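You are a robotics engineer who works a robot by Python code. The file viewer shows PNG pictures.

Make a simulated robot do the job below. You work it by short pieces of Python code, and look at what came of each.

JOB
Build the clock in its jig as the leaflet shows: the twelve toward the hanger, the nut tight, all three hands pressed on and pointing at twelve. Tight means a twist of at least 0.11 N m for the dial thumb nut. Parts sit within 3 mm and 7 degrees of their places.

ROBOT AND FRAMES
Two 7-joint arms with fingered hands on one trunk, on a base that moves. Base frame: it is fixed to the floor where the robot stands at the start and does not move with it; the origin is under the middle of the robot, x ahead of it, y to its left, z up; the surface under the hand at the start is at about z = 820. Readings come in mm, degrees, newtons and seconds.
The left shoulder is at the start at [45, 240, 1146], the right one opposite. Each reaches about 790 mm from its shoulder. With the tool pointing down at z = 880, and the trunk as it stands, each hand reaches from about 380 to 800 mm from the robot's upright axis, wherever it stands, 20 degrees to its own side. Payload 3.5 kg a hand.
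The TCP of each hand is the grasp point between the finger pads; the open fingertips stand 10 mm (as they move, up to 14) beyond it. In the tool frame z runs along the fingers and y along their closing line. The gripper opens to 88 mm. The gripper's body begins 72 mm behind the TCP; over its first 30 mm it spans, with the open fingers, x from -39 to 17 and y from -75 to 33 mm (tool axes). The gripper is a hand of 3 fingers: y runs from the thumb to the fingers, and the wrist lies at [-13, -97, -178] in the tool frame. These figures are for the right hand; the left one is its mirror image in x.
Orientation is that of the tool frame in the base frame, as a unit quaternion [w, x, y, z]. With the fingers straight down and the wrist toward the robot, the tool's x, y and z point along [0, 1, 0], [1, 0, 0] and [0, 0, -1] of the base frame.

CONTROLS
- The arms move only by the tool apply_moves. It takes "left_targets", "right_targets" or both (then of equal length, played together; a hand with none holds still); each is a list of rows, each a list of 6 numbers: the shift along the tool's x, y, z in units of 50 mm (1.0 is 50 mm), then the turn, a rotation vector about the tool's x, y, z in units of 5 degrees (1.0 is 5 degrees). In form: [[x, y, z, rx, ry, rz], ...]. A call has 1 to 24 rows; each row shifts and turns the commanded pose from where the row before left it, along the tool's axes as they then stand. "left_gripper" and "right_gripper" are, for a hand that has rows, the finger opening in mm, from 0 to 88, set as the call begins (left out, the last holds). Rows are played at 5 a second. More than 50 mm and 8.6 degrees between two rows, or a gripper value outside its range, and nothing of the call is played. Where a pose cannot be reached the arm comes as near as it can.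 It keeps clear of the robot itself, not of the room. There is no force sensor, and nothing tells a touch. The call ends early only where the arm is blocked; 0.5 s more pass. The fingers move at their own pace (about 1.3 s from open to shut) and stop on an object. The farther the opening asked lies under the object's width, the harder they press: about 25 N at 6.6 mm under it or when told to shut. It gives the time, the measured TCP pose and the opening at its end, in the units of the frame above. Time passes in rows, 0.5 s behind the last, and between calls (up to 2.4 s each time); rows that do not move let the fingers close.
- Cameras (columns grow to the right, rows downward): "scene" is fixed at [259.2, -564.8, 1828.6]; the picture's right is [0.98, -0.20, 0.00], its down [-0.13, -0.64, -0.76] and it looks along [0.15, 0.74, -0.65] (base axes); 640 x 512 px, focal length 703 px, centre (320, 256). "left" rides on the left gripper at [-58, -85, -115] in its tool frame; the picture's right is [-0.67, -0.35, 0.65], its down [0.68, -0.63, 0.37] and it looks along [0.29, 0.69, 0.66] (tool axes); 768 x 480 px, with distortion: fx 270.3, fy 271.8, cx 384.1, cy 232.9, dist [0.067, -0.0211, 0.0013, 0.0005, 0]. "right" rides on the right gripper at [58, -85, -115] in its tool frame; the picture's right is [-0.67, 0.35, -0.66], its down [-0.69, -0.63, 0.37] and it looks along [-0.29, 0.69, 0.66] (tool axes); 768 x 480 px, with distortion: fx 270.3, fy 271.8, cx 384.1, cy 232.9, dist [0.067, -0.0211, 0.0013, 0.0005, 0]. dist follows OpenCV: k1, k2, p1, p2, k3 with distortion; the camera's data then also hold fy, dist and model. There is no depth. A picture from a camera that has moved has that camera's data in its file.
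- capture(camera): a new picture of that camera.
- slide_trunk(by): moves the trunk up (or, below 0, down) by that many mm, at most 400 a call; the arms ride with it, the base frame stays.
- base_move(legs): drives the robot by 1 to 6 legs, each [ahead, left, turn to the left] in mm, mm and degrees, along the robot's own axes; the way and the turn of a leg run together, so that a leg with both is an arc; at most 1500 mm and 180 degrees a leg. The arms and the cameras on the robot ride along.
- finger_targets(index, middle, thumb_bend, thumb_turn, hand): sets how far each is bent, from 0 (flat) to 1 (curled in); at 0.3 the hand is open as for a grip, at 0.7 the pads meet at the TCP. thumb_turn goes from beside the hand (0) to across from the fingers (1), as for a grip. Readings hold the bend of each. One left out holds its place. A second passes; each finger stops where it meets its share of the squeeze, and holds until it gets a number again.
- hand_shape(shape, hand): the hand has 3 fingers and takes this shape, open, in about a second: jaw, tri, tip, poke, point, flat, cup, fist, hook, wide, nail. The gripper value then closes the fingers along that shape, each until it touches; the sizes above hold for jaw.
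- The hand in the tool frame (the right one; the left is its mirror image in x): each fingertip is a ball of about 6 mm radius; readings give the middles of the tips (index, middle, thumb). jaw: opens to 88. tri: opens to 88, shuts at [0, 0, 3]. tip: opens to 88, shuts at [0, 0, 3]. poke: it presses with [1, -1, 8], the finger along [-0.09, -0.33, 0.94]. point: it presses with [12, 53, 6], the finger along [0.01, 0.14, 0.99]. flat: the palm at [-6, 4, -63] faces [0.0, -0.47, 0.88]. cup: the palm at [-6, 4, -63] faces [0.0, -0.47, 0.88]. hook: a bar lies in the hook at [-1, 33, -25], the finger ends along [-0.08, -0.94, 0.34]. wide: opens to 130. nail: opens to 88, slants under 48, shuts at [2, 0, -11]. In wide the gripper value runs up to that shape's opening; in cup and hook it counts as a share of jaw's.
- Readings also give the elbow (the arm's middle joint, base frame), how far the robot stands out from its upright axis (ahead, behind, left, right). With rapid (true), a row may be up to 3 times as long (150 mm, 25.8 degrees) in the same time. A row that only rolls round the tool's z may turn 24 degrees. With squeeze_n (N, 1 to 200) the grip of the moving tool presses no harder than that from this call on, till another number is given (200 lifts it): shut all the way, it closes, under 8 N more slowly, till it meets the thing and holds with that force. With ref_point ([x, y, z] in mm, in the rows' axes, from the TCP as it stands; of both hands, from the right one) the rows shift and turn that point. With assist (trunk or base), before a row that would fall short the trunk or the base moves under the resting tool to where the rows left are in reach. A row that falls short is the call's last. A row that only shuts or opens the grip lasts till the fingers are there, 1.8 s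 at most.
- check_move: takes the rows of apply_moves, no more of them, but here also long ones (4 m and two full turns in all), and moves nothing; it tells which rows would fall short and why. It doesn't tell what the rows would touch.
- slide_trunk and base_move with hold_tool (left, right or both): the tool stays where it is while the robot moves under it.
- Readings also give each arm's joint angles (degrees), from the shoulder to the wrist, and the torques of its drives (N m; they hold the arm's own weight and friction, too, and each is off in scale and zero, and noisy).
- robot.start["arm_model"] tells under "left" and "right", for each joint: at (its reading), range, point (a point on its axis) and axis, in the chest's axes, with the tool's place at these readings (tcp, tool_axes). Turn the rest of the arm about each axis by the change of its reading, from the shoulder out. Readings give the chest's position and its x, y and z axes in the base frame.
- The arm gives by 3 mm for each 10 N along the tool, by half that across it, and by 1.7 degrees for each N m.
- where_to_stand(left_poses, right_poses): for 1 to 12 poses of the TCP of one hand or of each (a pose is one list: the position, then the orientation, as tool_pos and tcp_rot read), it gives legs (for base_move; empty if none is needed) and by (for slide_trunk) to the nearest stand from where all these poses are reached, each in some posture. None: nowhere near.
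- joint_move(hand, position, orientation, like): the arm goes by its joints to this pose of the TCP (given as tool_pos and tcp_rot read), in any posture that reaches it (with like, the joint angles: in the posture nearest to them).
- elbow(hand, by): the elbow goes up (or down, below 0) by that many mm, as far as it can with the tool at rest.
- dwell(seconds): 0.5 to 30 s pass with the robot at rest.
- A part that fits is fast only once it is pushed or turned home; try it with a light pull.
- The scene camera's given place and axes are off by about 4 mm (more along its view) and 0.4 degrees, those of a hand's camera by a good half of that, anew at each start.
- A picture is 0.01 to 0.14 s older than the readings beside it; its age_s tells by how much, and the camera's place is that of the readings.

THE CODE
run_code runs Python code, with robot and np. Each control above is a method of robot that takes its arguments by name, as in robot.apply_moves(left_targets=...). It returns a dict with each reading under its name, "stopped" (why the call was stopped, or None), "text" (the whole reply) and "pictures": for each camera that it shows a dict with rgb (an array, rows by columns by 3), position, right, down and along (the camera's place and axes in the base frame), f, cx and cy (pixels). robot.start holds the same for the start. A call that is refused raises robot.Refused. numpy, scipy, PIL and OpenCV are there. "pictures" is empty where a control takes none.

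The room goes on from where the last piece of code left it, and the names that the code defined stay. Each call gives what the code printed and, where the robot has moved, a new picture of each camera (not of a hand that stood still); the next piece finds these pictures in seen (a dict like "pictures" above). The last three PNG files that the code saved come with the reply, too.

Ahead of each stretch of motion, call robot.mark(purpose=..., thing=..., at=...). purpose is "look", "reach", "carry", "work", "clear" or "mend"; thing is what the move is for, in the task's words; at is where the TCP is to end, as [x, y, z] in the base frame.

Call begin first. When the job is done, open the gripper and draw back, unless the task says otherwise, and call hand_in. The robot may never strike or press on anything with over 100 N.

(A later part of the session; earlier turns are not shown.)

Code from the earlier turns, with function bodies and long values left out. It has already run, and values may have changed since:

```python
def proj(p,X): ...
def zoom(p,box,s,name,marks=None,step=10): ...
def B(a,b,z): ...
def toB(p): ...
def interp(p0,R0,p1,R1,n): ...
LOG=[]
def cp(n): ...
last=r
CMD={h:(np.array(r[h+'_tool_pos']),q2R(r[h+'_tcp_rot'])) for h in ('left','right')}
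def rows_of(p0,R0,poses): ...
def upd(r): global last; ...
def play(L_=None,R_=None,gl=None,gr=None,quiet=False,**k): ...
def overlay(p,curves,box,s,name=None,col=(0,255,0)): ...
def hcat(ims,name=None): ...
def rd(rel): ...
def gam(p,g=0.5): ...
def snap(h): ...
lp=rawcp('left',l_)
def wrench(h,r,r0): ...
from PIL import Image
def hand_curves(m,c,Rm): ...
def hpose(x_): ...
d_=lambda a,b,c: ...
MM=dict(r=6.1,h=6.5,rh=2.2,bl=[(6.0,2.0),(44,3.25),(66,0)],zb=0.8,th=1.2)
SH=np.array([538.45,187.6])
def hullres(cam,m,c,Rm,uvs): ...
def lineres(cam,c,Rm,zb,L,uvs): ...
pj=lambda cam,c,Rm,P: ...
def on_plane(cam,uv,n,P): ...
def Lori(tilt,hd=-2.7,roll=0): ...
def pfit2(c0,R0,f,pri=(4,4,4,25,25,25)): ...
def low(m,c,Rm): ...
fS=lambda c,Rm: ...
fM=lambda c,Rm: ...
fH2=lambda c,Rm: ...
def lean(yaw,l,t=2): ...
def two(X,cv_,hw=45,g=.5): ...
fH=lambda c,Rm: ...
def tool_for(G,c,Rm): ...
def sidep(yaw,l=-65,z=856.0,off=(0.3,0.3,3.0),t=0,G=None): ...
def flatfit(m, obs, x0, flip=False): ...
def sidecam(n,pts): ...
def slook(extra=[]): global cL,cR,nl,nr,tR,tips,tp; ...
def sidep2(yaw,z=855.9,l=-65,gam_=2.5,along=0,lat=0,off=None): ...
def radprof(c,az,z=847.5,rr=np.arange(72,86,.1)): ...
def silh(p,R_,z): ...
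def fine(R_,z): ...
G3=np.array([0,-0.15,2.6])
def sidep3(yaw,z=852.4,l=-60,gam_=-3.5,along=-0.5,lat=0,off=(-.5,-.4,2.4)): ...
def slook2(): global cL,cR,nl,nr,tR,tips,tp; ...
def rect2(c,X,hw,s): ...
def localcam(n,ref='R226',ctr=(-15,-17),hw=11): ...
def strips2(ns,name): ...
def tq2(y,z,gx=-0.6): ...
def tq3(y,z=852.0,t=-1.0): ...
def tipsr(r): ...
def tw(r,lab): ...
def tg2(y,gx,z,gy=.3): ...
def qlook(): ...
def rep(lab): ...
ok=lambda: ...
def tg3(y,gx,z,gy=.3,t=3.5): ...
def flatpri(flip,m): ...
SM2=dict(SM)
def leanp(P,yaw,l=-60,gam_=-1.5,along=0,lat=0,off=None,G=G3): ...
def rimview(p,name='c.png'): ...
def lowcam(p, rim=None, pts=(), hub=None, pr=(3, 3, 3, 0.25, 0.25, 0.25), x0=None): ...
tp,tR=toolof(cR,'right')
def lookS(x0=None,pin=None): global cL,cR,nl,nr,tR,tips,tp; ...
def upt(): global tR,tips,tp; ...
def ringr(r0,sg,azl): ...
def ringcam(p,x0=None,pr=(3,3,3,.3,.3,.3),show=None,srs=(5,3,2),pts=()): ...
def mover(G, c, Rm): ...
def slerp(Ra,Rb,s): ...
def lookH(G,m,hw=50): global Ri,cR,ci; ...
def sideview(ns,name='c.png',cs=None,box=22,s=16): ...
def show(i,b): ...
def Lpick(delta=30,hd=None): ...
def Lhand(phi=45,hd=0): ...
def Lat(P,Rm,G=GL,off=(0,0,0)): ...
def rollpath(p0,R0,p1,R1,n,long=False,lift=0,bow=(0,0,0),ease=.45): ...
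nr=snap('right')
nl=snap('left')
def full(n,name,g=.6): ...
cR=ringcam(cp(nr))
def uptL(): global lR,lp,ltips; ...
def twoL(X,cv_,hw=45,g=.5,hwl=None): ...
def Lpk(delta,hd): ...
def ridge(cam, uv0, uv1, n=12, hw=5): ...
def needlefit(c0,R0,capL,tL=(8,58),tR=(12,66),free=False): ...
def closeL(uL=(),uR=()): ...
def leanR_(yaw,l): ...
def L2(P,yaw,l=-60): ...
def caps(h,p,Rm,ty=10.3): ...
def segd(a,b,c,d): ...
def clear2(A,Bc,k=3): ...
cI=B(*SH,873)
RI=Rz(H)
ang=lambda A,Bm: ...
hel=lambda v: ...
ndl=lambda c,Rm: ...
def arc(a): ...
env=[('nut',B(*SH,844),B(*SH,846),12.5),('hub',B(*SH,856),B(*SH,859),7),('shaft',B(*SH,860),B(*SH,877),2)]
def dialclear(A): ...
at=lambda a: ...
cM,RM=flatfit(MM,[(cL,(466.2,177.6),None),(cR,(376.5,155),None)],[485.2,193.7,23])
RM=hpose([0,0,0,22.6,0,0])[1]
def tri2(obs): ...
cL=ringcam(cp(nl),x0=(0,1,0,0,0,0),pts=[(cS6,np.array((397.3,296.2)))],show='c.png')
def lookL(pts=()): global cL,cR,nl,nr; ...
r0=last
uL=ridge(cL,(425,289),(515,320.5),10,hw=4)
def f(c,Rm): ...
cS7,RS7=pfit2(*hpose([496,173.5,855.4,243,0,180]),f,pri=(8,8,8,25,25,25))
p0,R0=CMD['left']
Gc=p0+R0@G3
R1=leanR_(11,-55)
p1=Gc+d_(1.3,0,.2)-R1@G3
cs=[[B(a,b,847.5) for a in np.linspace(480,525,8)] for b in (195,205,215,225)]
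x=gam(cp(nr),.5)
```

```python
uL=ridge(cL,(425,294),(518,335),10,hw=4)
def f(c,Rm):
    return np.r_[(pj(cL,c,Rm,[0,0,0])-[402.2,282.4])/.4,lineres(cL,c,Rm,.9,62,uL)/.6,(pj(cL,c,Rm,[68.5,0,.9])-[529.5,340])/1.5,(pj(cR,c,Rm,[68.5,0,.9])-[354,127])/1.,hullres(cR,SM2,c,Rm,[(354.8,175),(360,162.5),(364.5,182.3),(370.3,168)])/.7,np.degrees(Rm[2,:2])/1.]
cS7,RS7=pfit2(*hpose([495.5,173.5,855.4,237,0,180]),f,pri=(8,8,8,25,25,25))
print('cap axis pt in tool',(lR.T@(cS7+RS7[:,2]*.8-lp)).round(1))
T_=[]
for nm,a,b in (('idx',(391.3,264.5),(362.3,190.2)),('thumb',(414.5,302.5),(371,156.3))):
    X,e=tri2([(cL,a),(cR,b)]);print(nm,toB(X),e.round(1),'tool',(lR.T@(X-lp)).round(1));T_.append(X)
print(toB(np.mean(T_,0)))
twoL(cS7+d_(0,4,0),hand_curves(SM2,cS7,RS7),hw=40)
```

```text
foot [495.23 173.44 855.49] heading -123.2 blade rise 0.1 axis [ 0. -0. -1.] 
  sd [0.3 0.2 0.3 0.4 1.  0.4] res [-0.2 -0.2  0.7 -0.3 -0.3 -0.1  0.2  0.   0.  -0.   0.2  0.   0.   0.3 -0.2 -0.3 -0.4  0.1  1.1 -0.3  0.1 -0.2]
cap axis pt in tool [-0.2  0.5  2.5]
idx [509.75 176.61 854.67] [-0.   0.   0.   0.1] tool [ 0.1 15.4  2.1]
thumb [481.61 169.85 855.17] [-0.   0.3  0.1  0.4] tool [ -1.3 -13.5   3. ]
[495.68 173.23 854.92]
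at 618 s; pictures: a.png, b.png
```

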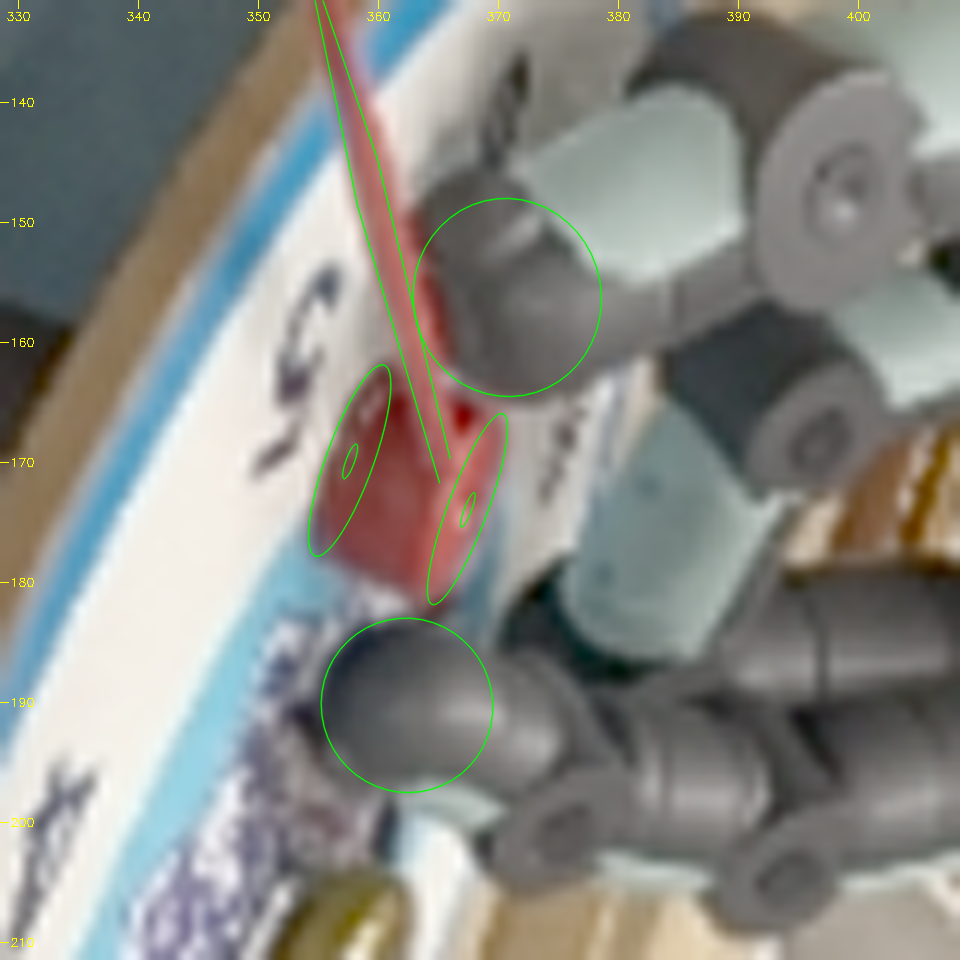

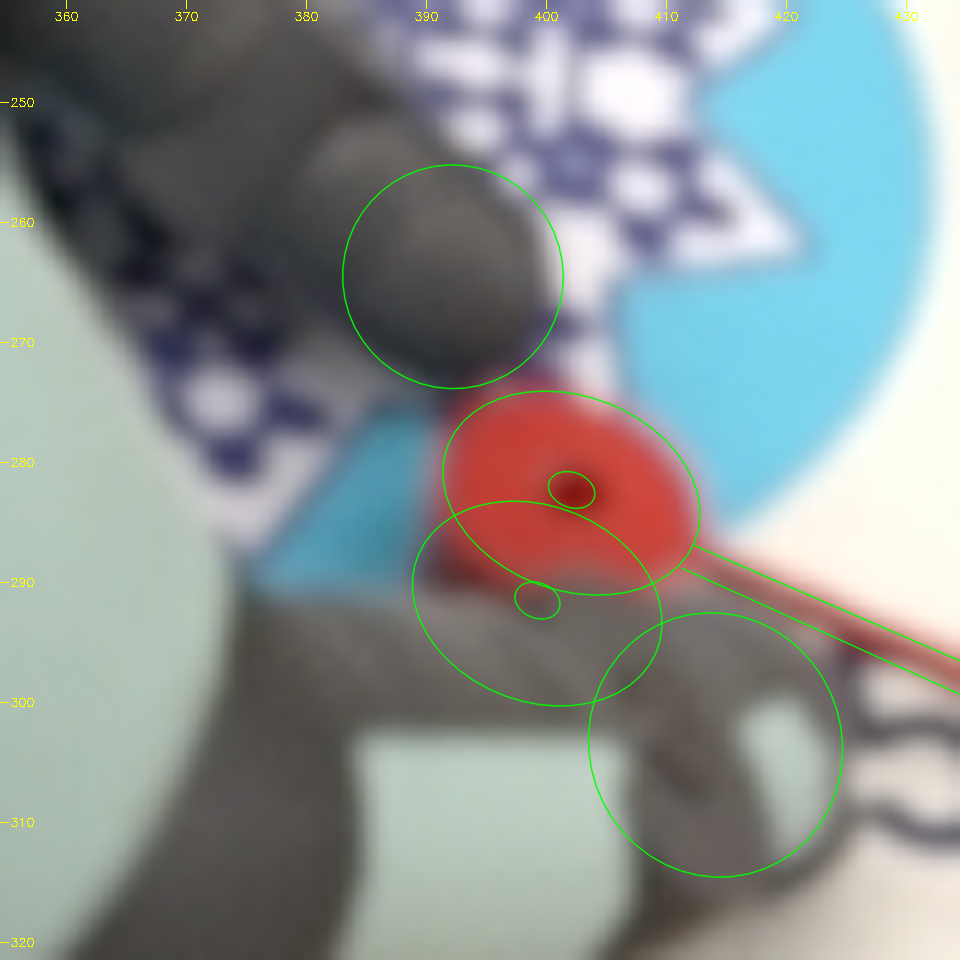

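```python
p0,R0=CMD['left']
play(L_=[(p0,R0)]*6,gl=0,squeeze_n=4,quiet=True);print(last['left_fingertips'],last['left_gripper_width'])
play(L_=[(p0+[0,0,dz],R0) for dz in (1.5,3.5,6,9)])
lookL()
twoL(cS7+d_(0,4,4),hand_curves(SM2,cS7+[0,0,6],RS7),hw=45)
```

```text
[[-1.0, 11.4, 3.5], [6.5, -2.7, -45.1], [-1.6, -8.7, 1.8]] 8.4
t 620.5 chest [24.7, 125.5, 1148.9]
left [391.8 350.1 863.2] B [495.04 176.11 863.2 ] err [-0.61 -1.41 -0.19] rot err [ 0.18  0.08 -0.41] w 7.4 
   q [96.2, 51.8, -130.6, 126.0, -11.1, -66.2, -143.5] el [180.8, 601.4, 1179.2] tips [[-1.0, 11.4, 3.5], [6.5, -2.7, -45.1], [-1.3, -9.7, 2.7]]
ringcam [ 1.23  0.02  0.82 -0.02  0.08  0.01] n 214 mad 0.69 sd [0.24 0.74 0.61]
ringcam [ 1.93  0.89 -1.05 -0.2   0.04 -0.04] n 192 mad 0.32 sd [1.04 0.56 0.36]
L idx [506.89 174.46 861.44] thumb [486.05 171.07 862.12] GL [495.29 173.64 861.13] cmd-true [1.11 1.43 0.77] [[-1.0, 11.4, 3.5], [6.5, -2.7, -45.1], [-1.3, -9.7, 2.7]] 7.4
at 621 s; pictures: scene, left, a.png, b.png
```

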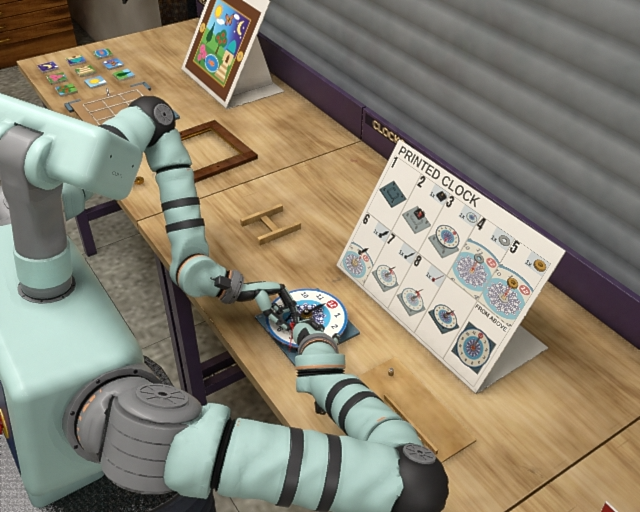

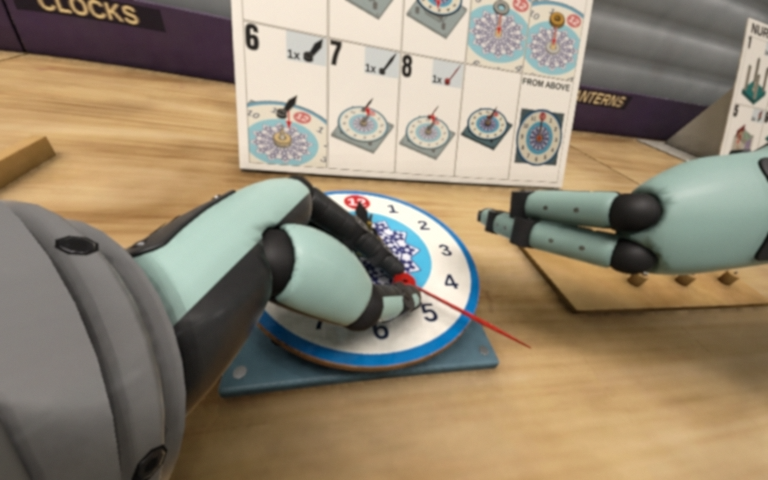

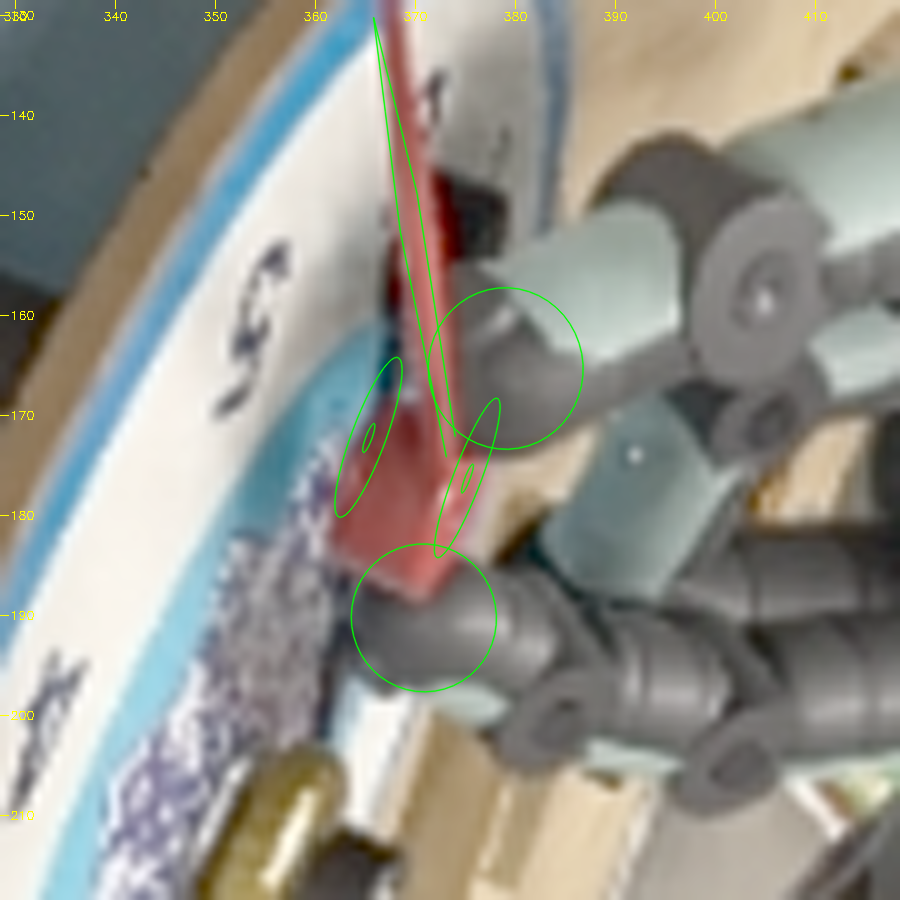

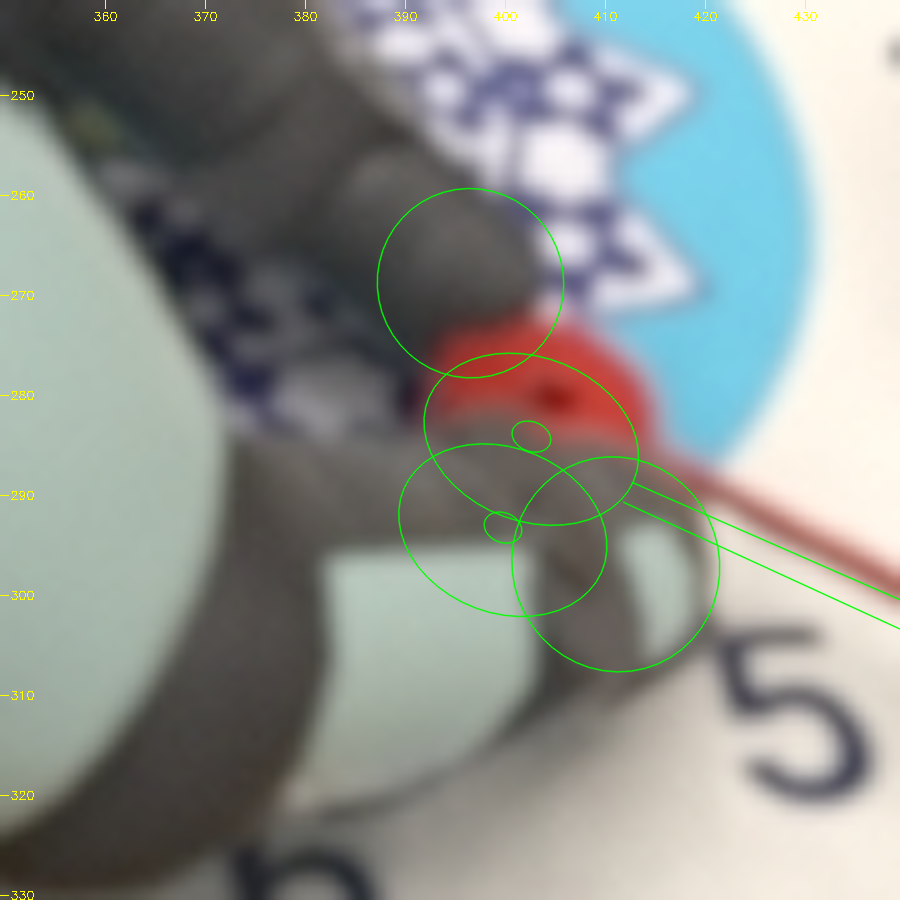

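```python
uL=ridge(cL,(425,292),(518,341),10,hw=4)
def f(c,Rm):
    return np.r_[(pj(cL,c,Rm,[0,0,0])-[404.6,280.3])/.4,lineres(cL,c,Rm,.9,62,uL)/.6,(pj(cL,c,Rm,[68.5,0,.9])-[531,347.5])/1.5,lineres(cR,c,Rm,.9,62,np.array([(367.7,130),(370.5,150),(373,168)]))/.6,hullres(cR,SM2,c,Rm,[(361.7,183),(366,170),(370.5,188.3),(375.5,180)])/.7,np.degrees(Rm[2,:2])/3.]
cS8,RS8=pfit2(*hpose([497,172,861.4,235,0,180]),f,pri=(8,8,8,25,25,25))
T_=[]
for nm,a,b in (('idx',(395,269),(370.7,190.5)),('thumb',(409.5,295.5),(378.5,166))):
    X,e=tri2([(cL,a),(cR,b)]);print(nm,toB(X),e.round(1),'tool',(lR.T@(X-lp)).round(1),'in cap',(RS8.T@(X-cS8)).round(1));T_.append(X)
print('mid - foot',toB(np.mean(T_,0)-cS8),'readings',toB(ltips[[0,2]].mean(0)-cS8))
twoL(cS8+d_(0,4,0),hand_curves(SM2,cS8,RS8),hw=35)
Image.fromarray(hcat([zoom(gam(cL,.5),(380,255,430,315),12,None),zoom(gam(cR,.4),(352,150,402,205),13,None)])).save('c.png')
```

```text
foot [497.52 171.79 862.22] heading -127.6 blade rise -0.7 axis [ 0.02  0.   -1.  ] 
  sd [0.3 0.2 0.3 0.8 2.9 0.4] res [ 0.5 -0.6 -0.2 -0.3 -0.4 -0.3 -0.   0.   0.   0.2  0.   0.2 -0.7 -0.2 -0.6  0.4  1.3  0.  -0.2  0.9 -0.8 -0.2 -0.2]
idx [507.23 175.24 861.06] [ 0.  -0.2 -0.1 -0.2] tool [-0.3 11.9  3.1] in cap [-8.6 -5.6  1.3]
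thumb [486.94 171.66 861.9 ] [-0.   0.3  0.1  0.3] tool [-0.9 -8.7  2.5] in cap [6.6 8.3 0.2]
mid - foot [-0.44  1.66 -0.74] readings [-1.05  0.97 -0.44]
at 621 s; pictures: a.png, b.png, c.png
```

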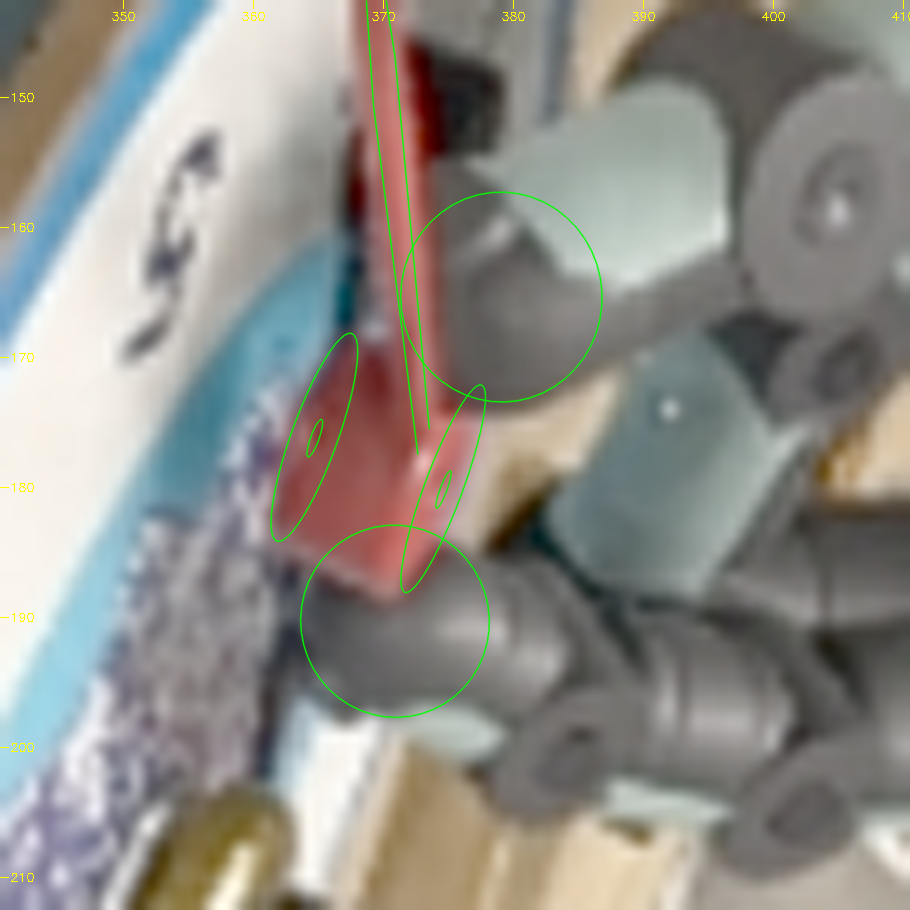

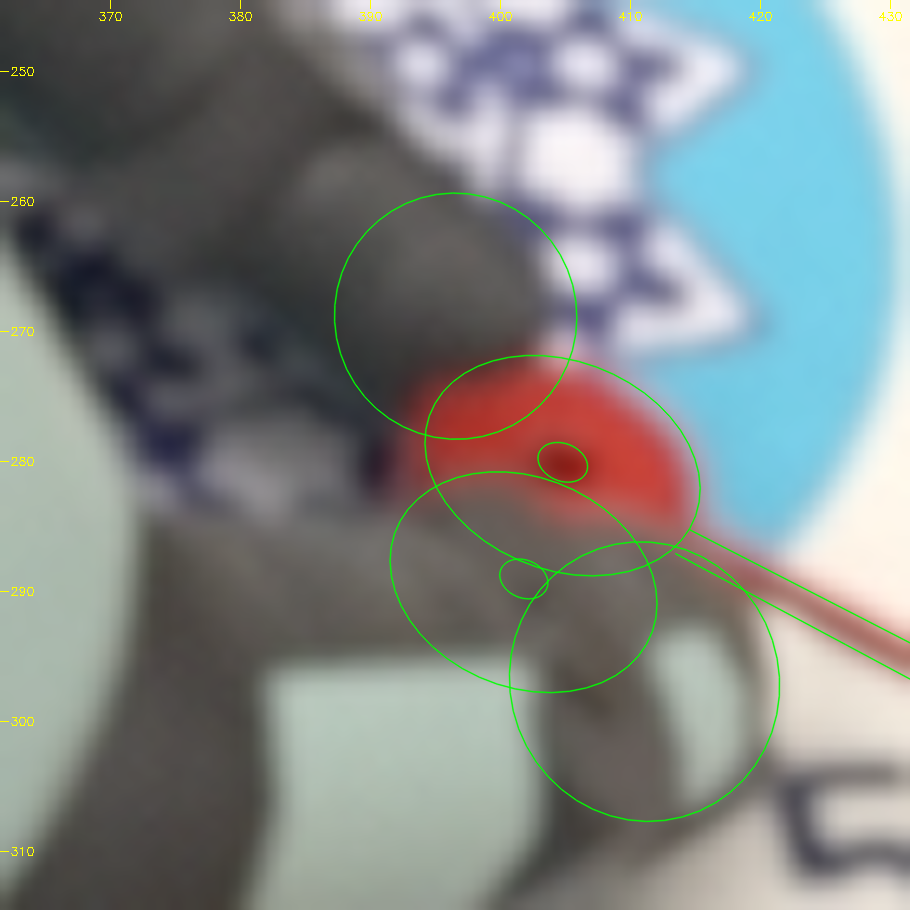

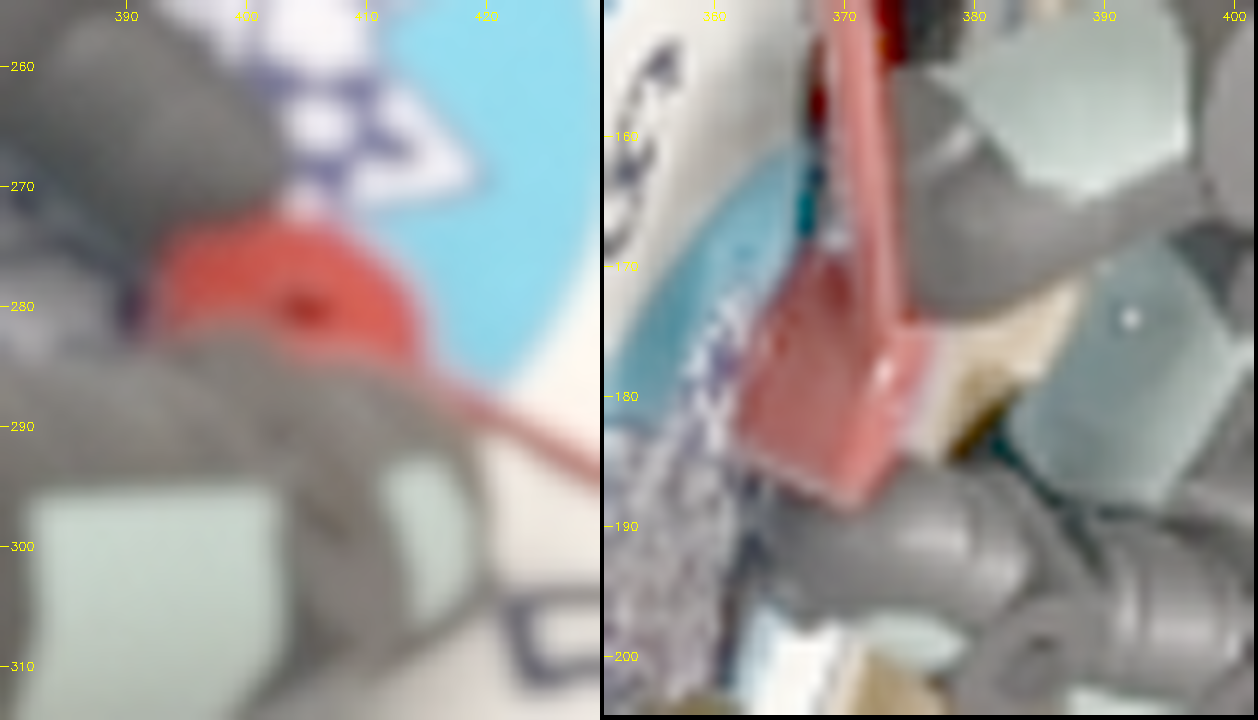

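```python
nl0,nr0=nl,nr
r=robot.dwell(seconds=2);upd(r);lookL()
Image.fromarray(hcat([zoom(gam(cp(n),.5),(380,255,430,315),10,None) for n in (nl0,nl)])).save('a.png')
Image.fromarray(hcat([zoom(gam(cp(n),.4),(352,150,402,205),10,None) for n in (nr0,nr)])).save('b.png')
print(ridge(cp(nl0),(425,292),(518,341),4,hw=4).round(2),ridge(cp(nl),(425,292),(518,341),4,hw=4).round(2))
```

```text
ringcam [ 1.15 -0.01  0.94 -0.02  0.1   0.01] n 214 mad 0.73 sd [0.24 0.74 0.62]
ringcam [ 1.94  0.9  -0.99 -0.24  0.03 -0.04] n 191 mad 0.35 sd [1.04 0.56 0.37]
L idx [506.88 174.42 861.32] thumb [486.05 171.04 862.02] GL [495.29 173.6  861.01] cmd-true [1.11 1.46 0.89] [[-1.0, 11.4, 3.5], [6.5, -2.7, -45.1], [-1.3, -9.7, 2.7]] 7.4
[[425.12 291.78]
 [456.17 308.02]
 [487.07 324.53]
 [517.98 341.03]] [[425.11 291.79]
 [456.14 308.08]
 [487.   324.67]
 [517.93 341.12]]
at 623 s; pictures: scene, a.png, b.png
```

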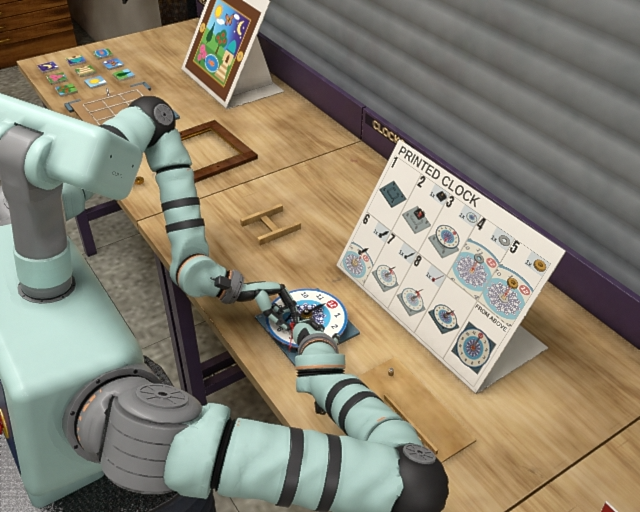

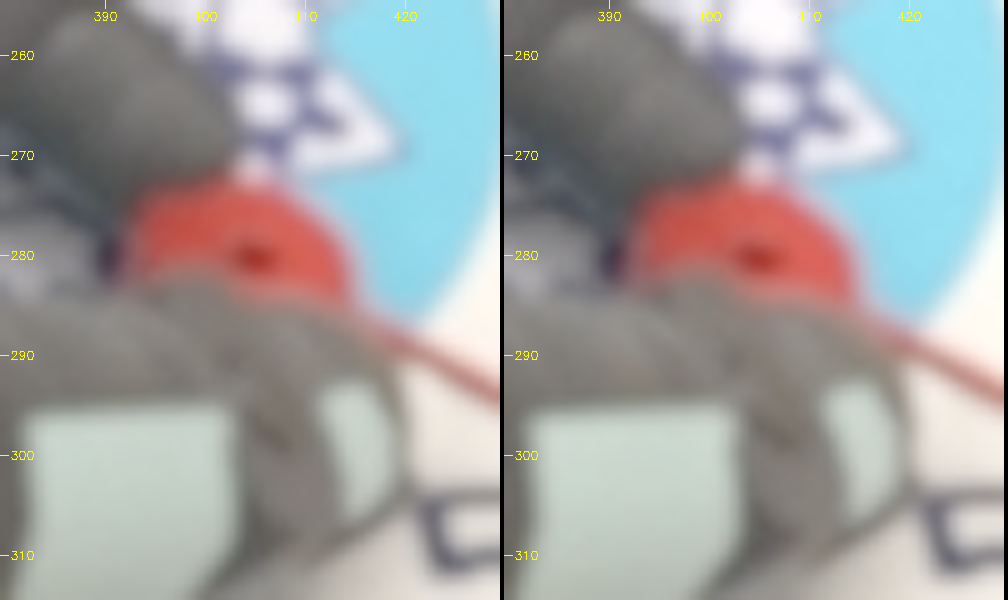

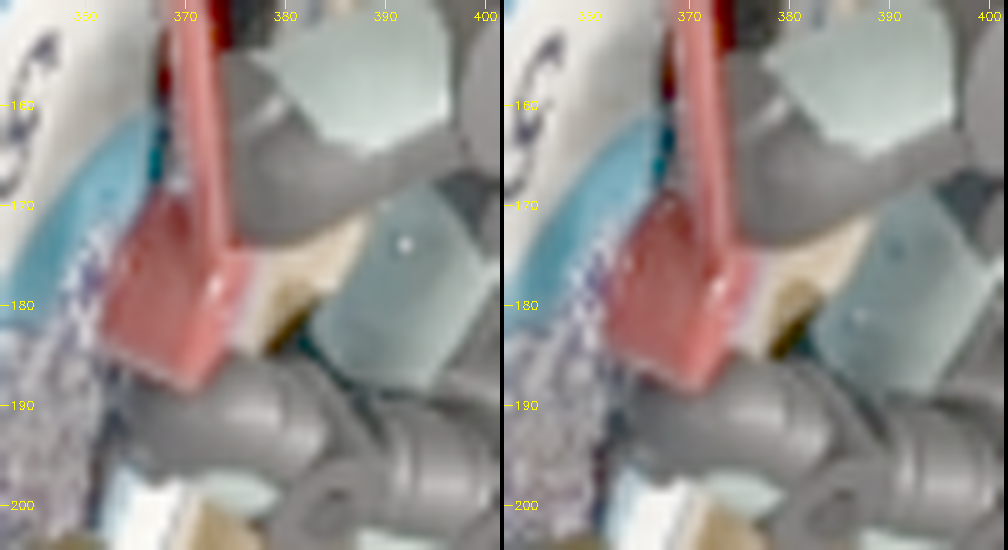

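```python
GLc=(lR.T@(cS8-lp),lR.T@RS8);print(GLc[0].round(2))
Rinst=rd(135);pI=cI+[0,0,5.2]-Rinst@G3;GRc=(Rinst.T@(cI-pI),Rinst.T@RI)
RHO=leanR_(120,-60);RcH=RHO@GRc[1]
pL,RL=CMD['left'];wL=tool_for(GLc,B(500,305,905),RcH)
up=[(pL+d_(0,a,z),RL) for a,z in ((0,4),(2,11))]
roll,an,_=rollpath(*up[-1],*wL,18,False,lift=10,bow=(-8,12,0),ease=.4)
psL=up+roll;print(an,np.linalg.norm(np.array(rows_of(pL,RL,psL))[:,3:],axis=1).max()*5)
MB=toB(cM)[:2];YM=112
pR,RR=CMD['right'];hv=leanp((*MB,861),YM)
mv_=[]
for s in np.linspace(0,1,10)[1:]:
    e=s*s*(3-2*s);mv_.append((pR+(hv[0]-pR)*e+[0,0,10*np.sin(np.pi*e)],slerp(RR,hv[1],e)))
psR=[(pR,RR)]*11+mv_
for i in range(0,20):
    A=caps('left',*psL[i]);c_=psL[i][0]+psL[i][1]@GLc[0];Rm=psL[i][1]@GLc[1];Bq=caps('right',*psR[i],18)
    if i%2 or i>10:print(i,toB(c_).round(),dialclear(A+ndl(c_,Rm)),clear2(A+ndl(c_,Rm),env,1),'|',clear2(A+ndl(c_,Rm),Bq,1),'|',dialclear(Bq),clear2(Bq,env,1))
A=caps('left',*wL)+ndl(B(500,305,905),RcH)
for P,y in (((*MB,852.5),112),((*MB,885),112),((*SH,887),89),((*SH,868),89)):print(clear2(A,caps('right',*leanp(P,y),18),1))
print(robot.check_move(left_targets=rows_of(pL,RL,psL),right_targets=rows_of(pR,RR,psR))['text'][:200])
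cam=wL[0]+wL[1]@[-58,-85,-115];print('cam',toB(cam).round(),'shaft dir in tool',(wL[1].T@(B(*SH,868)-cam)).round())
```

```text
[-2.24  1.71  3.7 ]
122.07171606142629 8.12136931272864
1 [499. 175. 874.] it 19.2 i2-shaft 17.0 | needle-i1 31.7 | it 38.3 it-shaft 65.6
3 [497. 189. 879.] it 22.6 i2-shaft 22.9 | needle-i1 28.1 | it 38.3 it-shaft 65.6
5 [495. 206. 885.] it 26.9 it-hub 34.8 | needle-i1 30.9 | it 38.3 it-shaft 65.6
7 [493. 225. 891.] i2 31.4 it-shaft 49.4 | needle-i1 47.4 | it 38.3 it-shaft 65.6
9 [492. 243. 897.] i2 32.5 it-hub 65.7 | needle-i1 69.3 | it 38.3 it-shaft 65.6
11 [492. 261. 901.] i2 36.0 it-nut 80.6 | needle-i1 88.7 | it 38.4 it-shaft 62.9
12 [492. 268. 902.] i2 39.0 needle-shaft 85.9 | needle-i1 92.3 | it 38.5 it-shaft 56.1
13 [493. 276. 903.] i2 42.5 needle-shaft 90.0 | needle-i1 93.7 | tt 37.4 it-shaft 47.5
14 [494. 282. 904.] i2 46.0 needle-shaft 93.8 | needle-i1 95.4 | tt 35.2 it-shaft 40.2
15 [496. 288. 904.] i1 43.1 needle-shaft 97.2 | needle-i2 96.1 | tt 30.4 it-shaft 37.5
16 [497. 293. 905.] i1 39.9 needle-shaft 100.4 | it-i2 92.8 | tt 23.4 it-hub 39.6
17 [498. 298. 905.] i1 37.4 needle-shaft 103.5 | it-i2 87.6 | tt 16.1 tt-nut 35.1
18 [499. 302. 905.] i1 35.6 needle-shaft 106.2 | it-i2 85.8 | tt 10.7 tt-nut 33.3
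19 [500. 305. 905.] palm 34.1 needle-shaft 108.7 | it-i2 87.2 | tt 8.6 tt-nut 33.2
it-i2 90.0
it-i2 82.7
needle-i1 63.4
it-i1 70.6
every row is in reach
left fingertips at the last pose, as now bent (base frame): [[343.0, 465.0, 896.0], [325.0, 514.0, 900.0], [350.0, 474.0, 914.0]]
right fingertips at the last pose, as now bent (
cam [594. 429. 924.] shaft dir in tool [-13. 125. 221.]
at 623 s; pictures: scene
```

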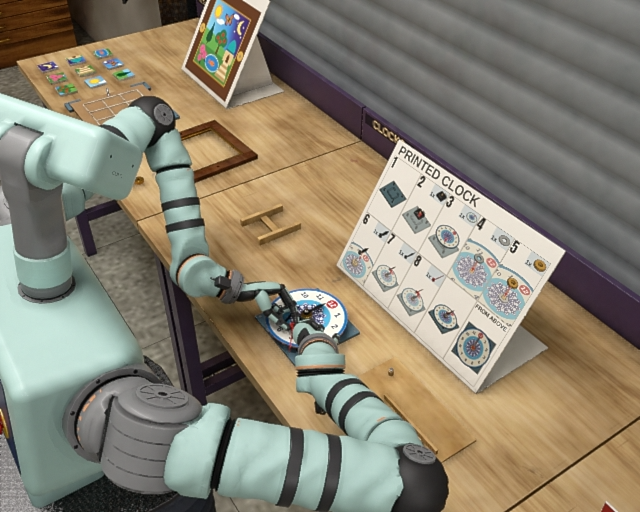

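```python
wL=tool_for(GLc,B(508,275,905),RcH)
roll,an,_=rollpath(*up[-1],*wL,18,False,lift=10,bow=(-10,16,0),ease=.4);psL=up+roll
hv=leanp((*MB,862),YM);mv_=[]
for s in np.linspace(0,1,11)[1:]:
    e=s*s*(3-2*s);mv_.append((pR+(hv[0]-pR)*e+[0,0,10*np.sin(np.pi*e)],slerp(RR,hv[1],e)))
psR=[(pR,RR)]*10+mv_
print(min(float(clear2(caps('left',*psL[i])+ndl(psL[i][0]+psL[i][1]@GLc[0],psL[i][1]@GLc[1]),caps('right',*psR[i],18),1).split()[1]) for i in range(20)))
robot.mark(purpose='reach',thing='minute hand (the left holds the second hand aside)',at=list(leanp((*MB,852.5),YM)[0]))
play(L_=psL,R_=psR)
def lookB():
    global nr,nl,cL,cR
    nr=snap('right');nl=snap('left');cL=ringcam(cp(nl));cR=ringcam(cp(nr));upt()
lookB()
two(cM+[0,0,7],hand_curves(MM,cM,RM),hw=45)
```

```text
25.9
t 627.7 chest [23.5, 128.0, 1148.8]
left [364.9 447.3 906.4] B [506.86 276.27 906.4 ] err [ 1.03 -2.83 -0.12] rot err [ 0.14 -0.06 -0.02] w 7.1 
   q [85.4, 63.0, -117.3, 81.5, -15.7, 83.3, -130.3] el [124.6, 639.9, 1156.5] tips [[-1.5, 10.8, 3.8], [6.5, -2.7, -45.1], [-0.6, -8.5, 2.3]]
right [372.3 359.9 864.8] B [480.69 192.55 864.8 ] err [-0.89 -0.68 -0.04] rot err [-0.14 -0.19 -0.53] w 25.8 
   q [70.5, 37.5, -89.6, 116.5, 0.9, -40.0, 21.8] el [448.6, -65.9, 1045.7] tips [[-0.1, 18.3, 3.2], [-7.1, -4.1, -40.1], [-0.3, -18.2, 2.1]]
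ringcam [ 0.09 -0.38  1.48  0.4   0.1   0.01] n 184 mad 0.68 sd [1.02 0.35 0.4 ]
ringcam [-0.63  0.18 -0.59 -0.06  0.09  0.02] n 101 mad 0.31 sd [0.62 0.76 0.23]
R289 L241 idx [477.81 211.64 862.53] thumb [490.5  177.4  862.43] G3 [484.09 194.29 862.33] cmd-true [-0.19 -0.71  1.21] [[-0.1, 18.3, 3.2], [-7.1, -4.1, -40.1], [-0.3, -18.2, 2.1]] 25.8
at 628 s; pictures: scene, right, left, a.png, b.png
```

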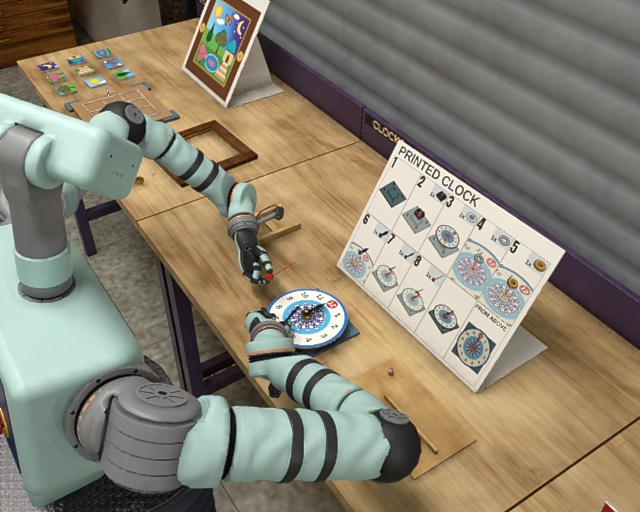

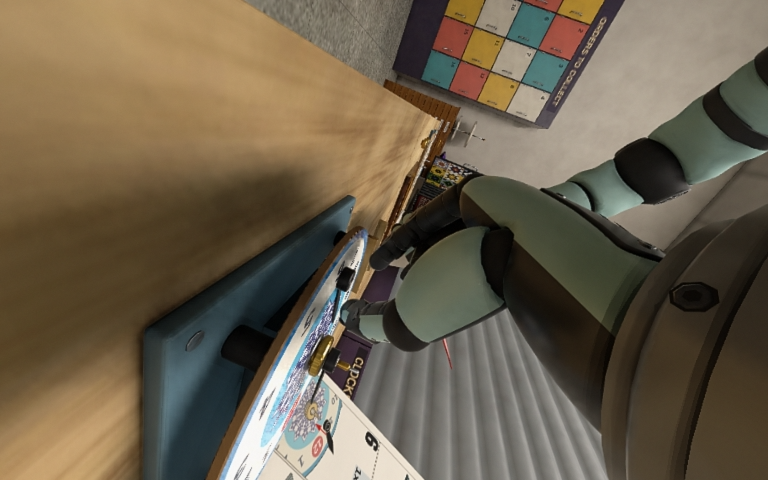

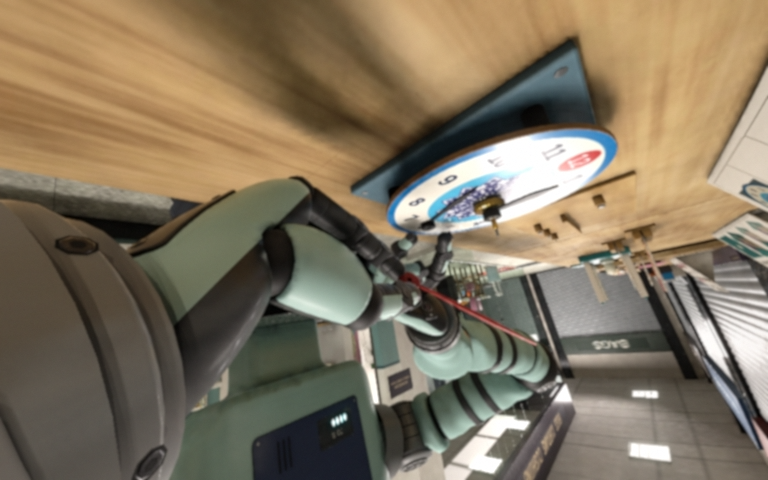

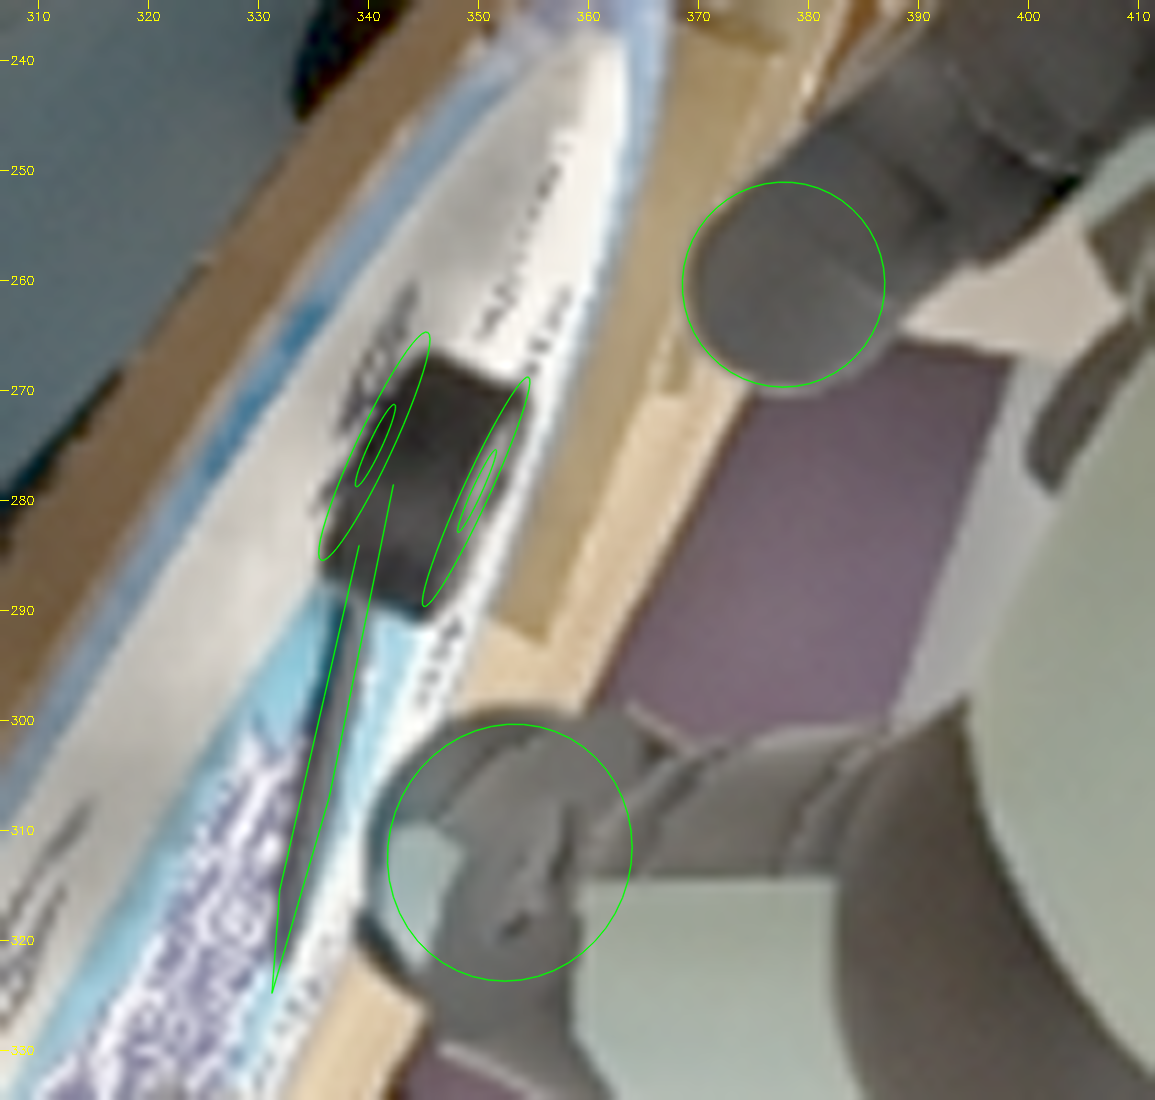

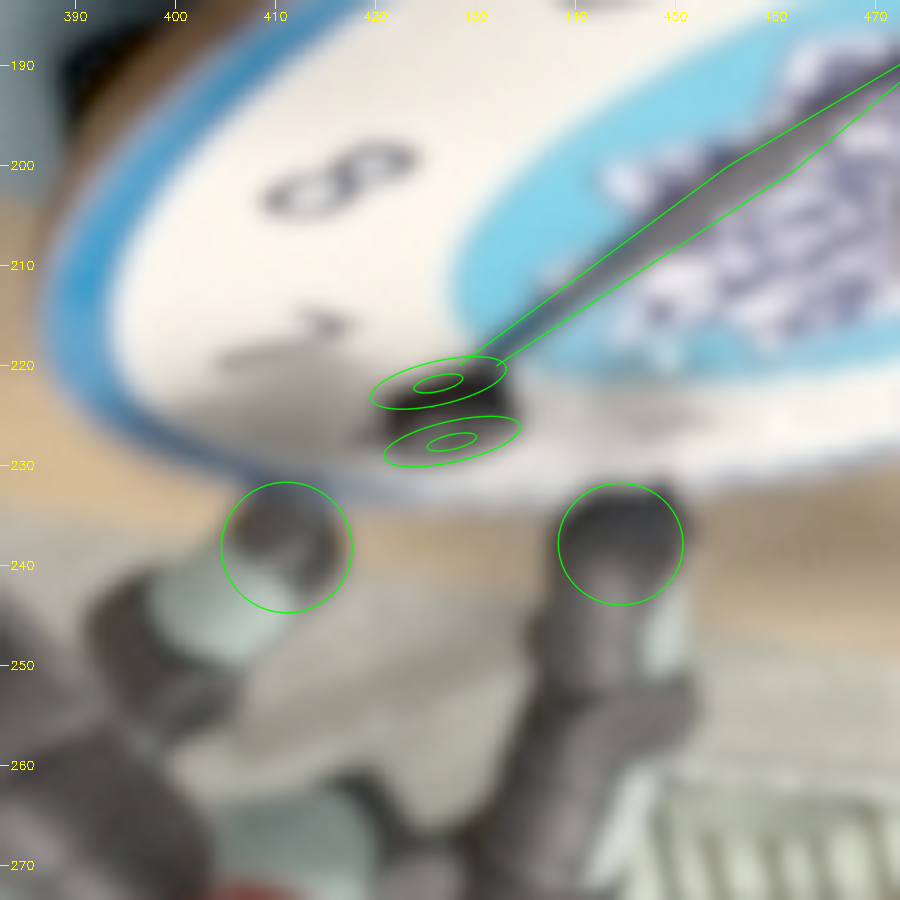

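```python
cR=ringcam(cp(nr),pts=[(cM+[0,0,5.6],np.array((350.1,280.7))),(cM,np.array((340.6,276.6)))]);upt()
cL=ringcam(cp(nl),pts=[(cM+[0,0,2.8],np.array((427.3,225.0)))])
T_=[]
for nm,a,b in (('idx',(411.3,238),(378,260.8)),('thumb',(444.5,238.3),(352.5,311.5))):
    X,e=tri2([(cL,a),(cR,b)]);print(nm,toB(X),e.round(1),'tool',(tR.T@(X-tp)).round(1));T_.append(X)
print('mid - hub',toB(np.mean(T_,0)-cM),'G3 - hub',toB(tp+tR@G3-cM))
Image.fromarray(hcat([zoom(gam(cp(n),.5),(380,255,430,315),10,None) for n in (nl0,nl)])).save('c.png')
print(ridge(cp(nl),(425,291),(520,338),4,hw=5).round(1))
```

```text
ringcam [-1.18  0.89 -0.57 -0.08  0.08 -0.23] n 103 mad 0.32 sd [0.69 0.85 0.23]
R289 L241 idx [477.86 211.99 862.49] thumb [490.4 177.7 862.4] G3 [484.07 194.61 862.29] cmd-true [-0.17 -1.03  1.25] [[-0.1, 18.3, 3.2], [-7.1, -4.1, -40.1], [-0.3, -18.2, 2.1]] 25.8
ringcam [ 0.44 -0.48  1.58  0.43  0.09 -0.1 ] n 184 mad 0.67 sd [1.03 0.36 0.39]
idx [478.59 212.77 862.68] [-0.1  0.  -0.   0.1] tool [-0.7 18.8  3.9]
thumb [489.75 176.95 862.27] [-0.4 -0.2  0.1  0.2] tool [  0.2 -18.7   1.4]
mid - hub [-1.18  1.03 14.98] G3 - hub [-1.28  0.78 14.79]
[[424.8 291.4]
 [457.  306. ]
 [489.3 320.3]
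 [521.4 335.2]]
at 628 s; pictures: c.png
```

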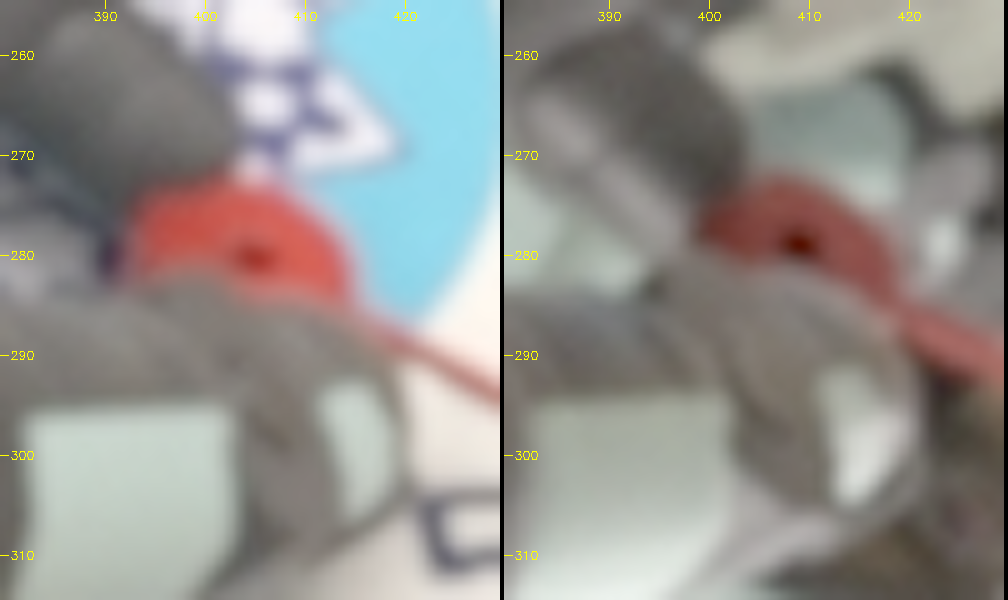

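```python
n2=snap('left');print(ridge(cp(n2),(425,291),(520,338),4,hw=5).round(1))
Image.fromarray(hcat([zoom(gam(cp(n),.45),(385,258,435,308),13,None) for n in (nl,n2)])).save('a.png')
Image.fromarray(zoom(gam(cp(n2),.5),(380,250,560,370),6,None)).save('b.png')
Image.fromarray(zoom(gam(cR,.4),(420,310,480,380),10,None)).save('c.png')
uptL();ci,Ri=lp+lR@GLc[0],lR@GLc[1];print(pj(cR,ci,Ri,[68.5,0,.9]),pj(cL,ci,Ri,[68.5,0,.9]))
```

```text
[[424.8 291.4]
 [457.  306. ]
 [489.4 320.1]
 [521.4 335.2]]
L idx [503.56 270.53 897.08] thumb [511.84 276.02 913.72] GL [507.4  274.13 906.87] cmd-true [-0.45  2.66  0.45] [[-1.5, 10.8, 3.8], [6.5, -2.7, -45.1], [-0.6, -8.5, 2.3]] 7.1
[454.8  365.41] [529.99 347.1 ]
at 628 s; pictures: a.png, b.png, c.png
```

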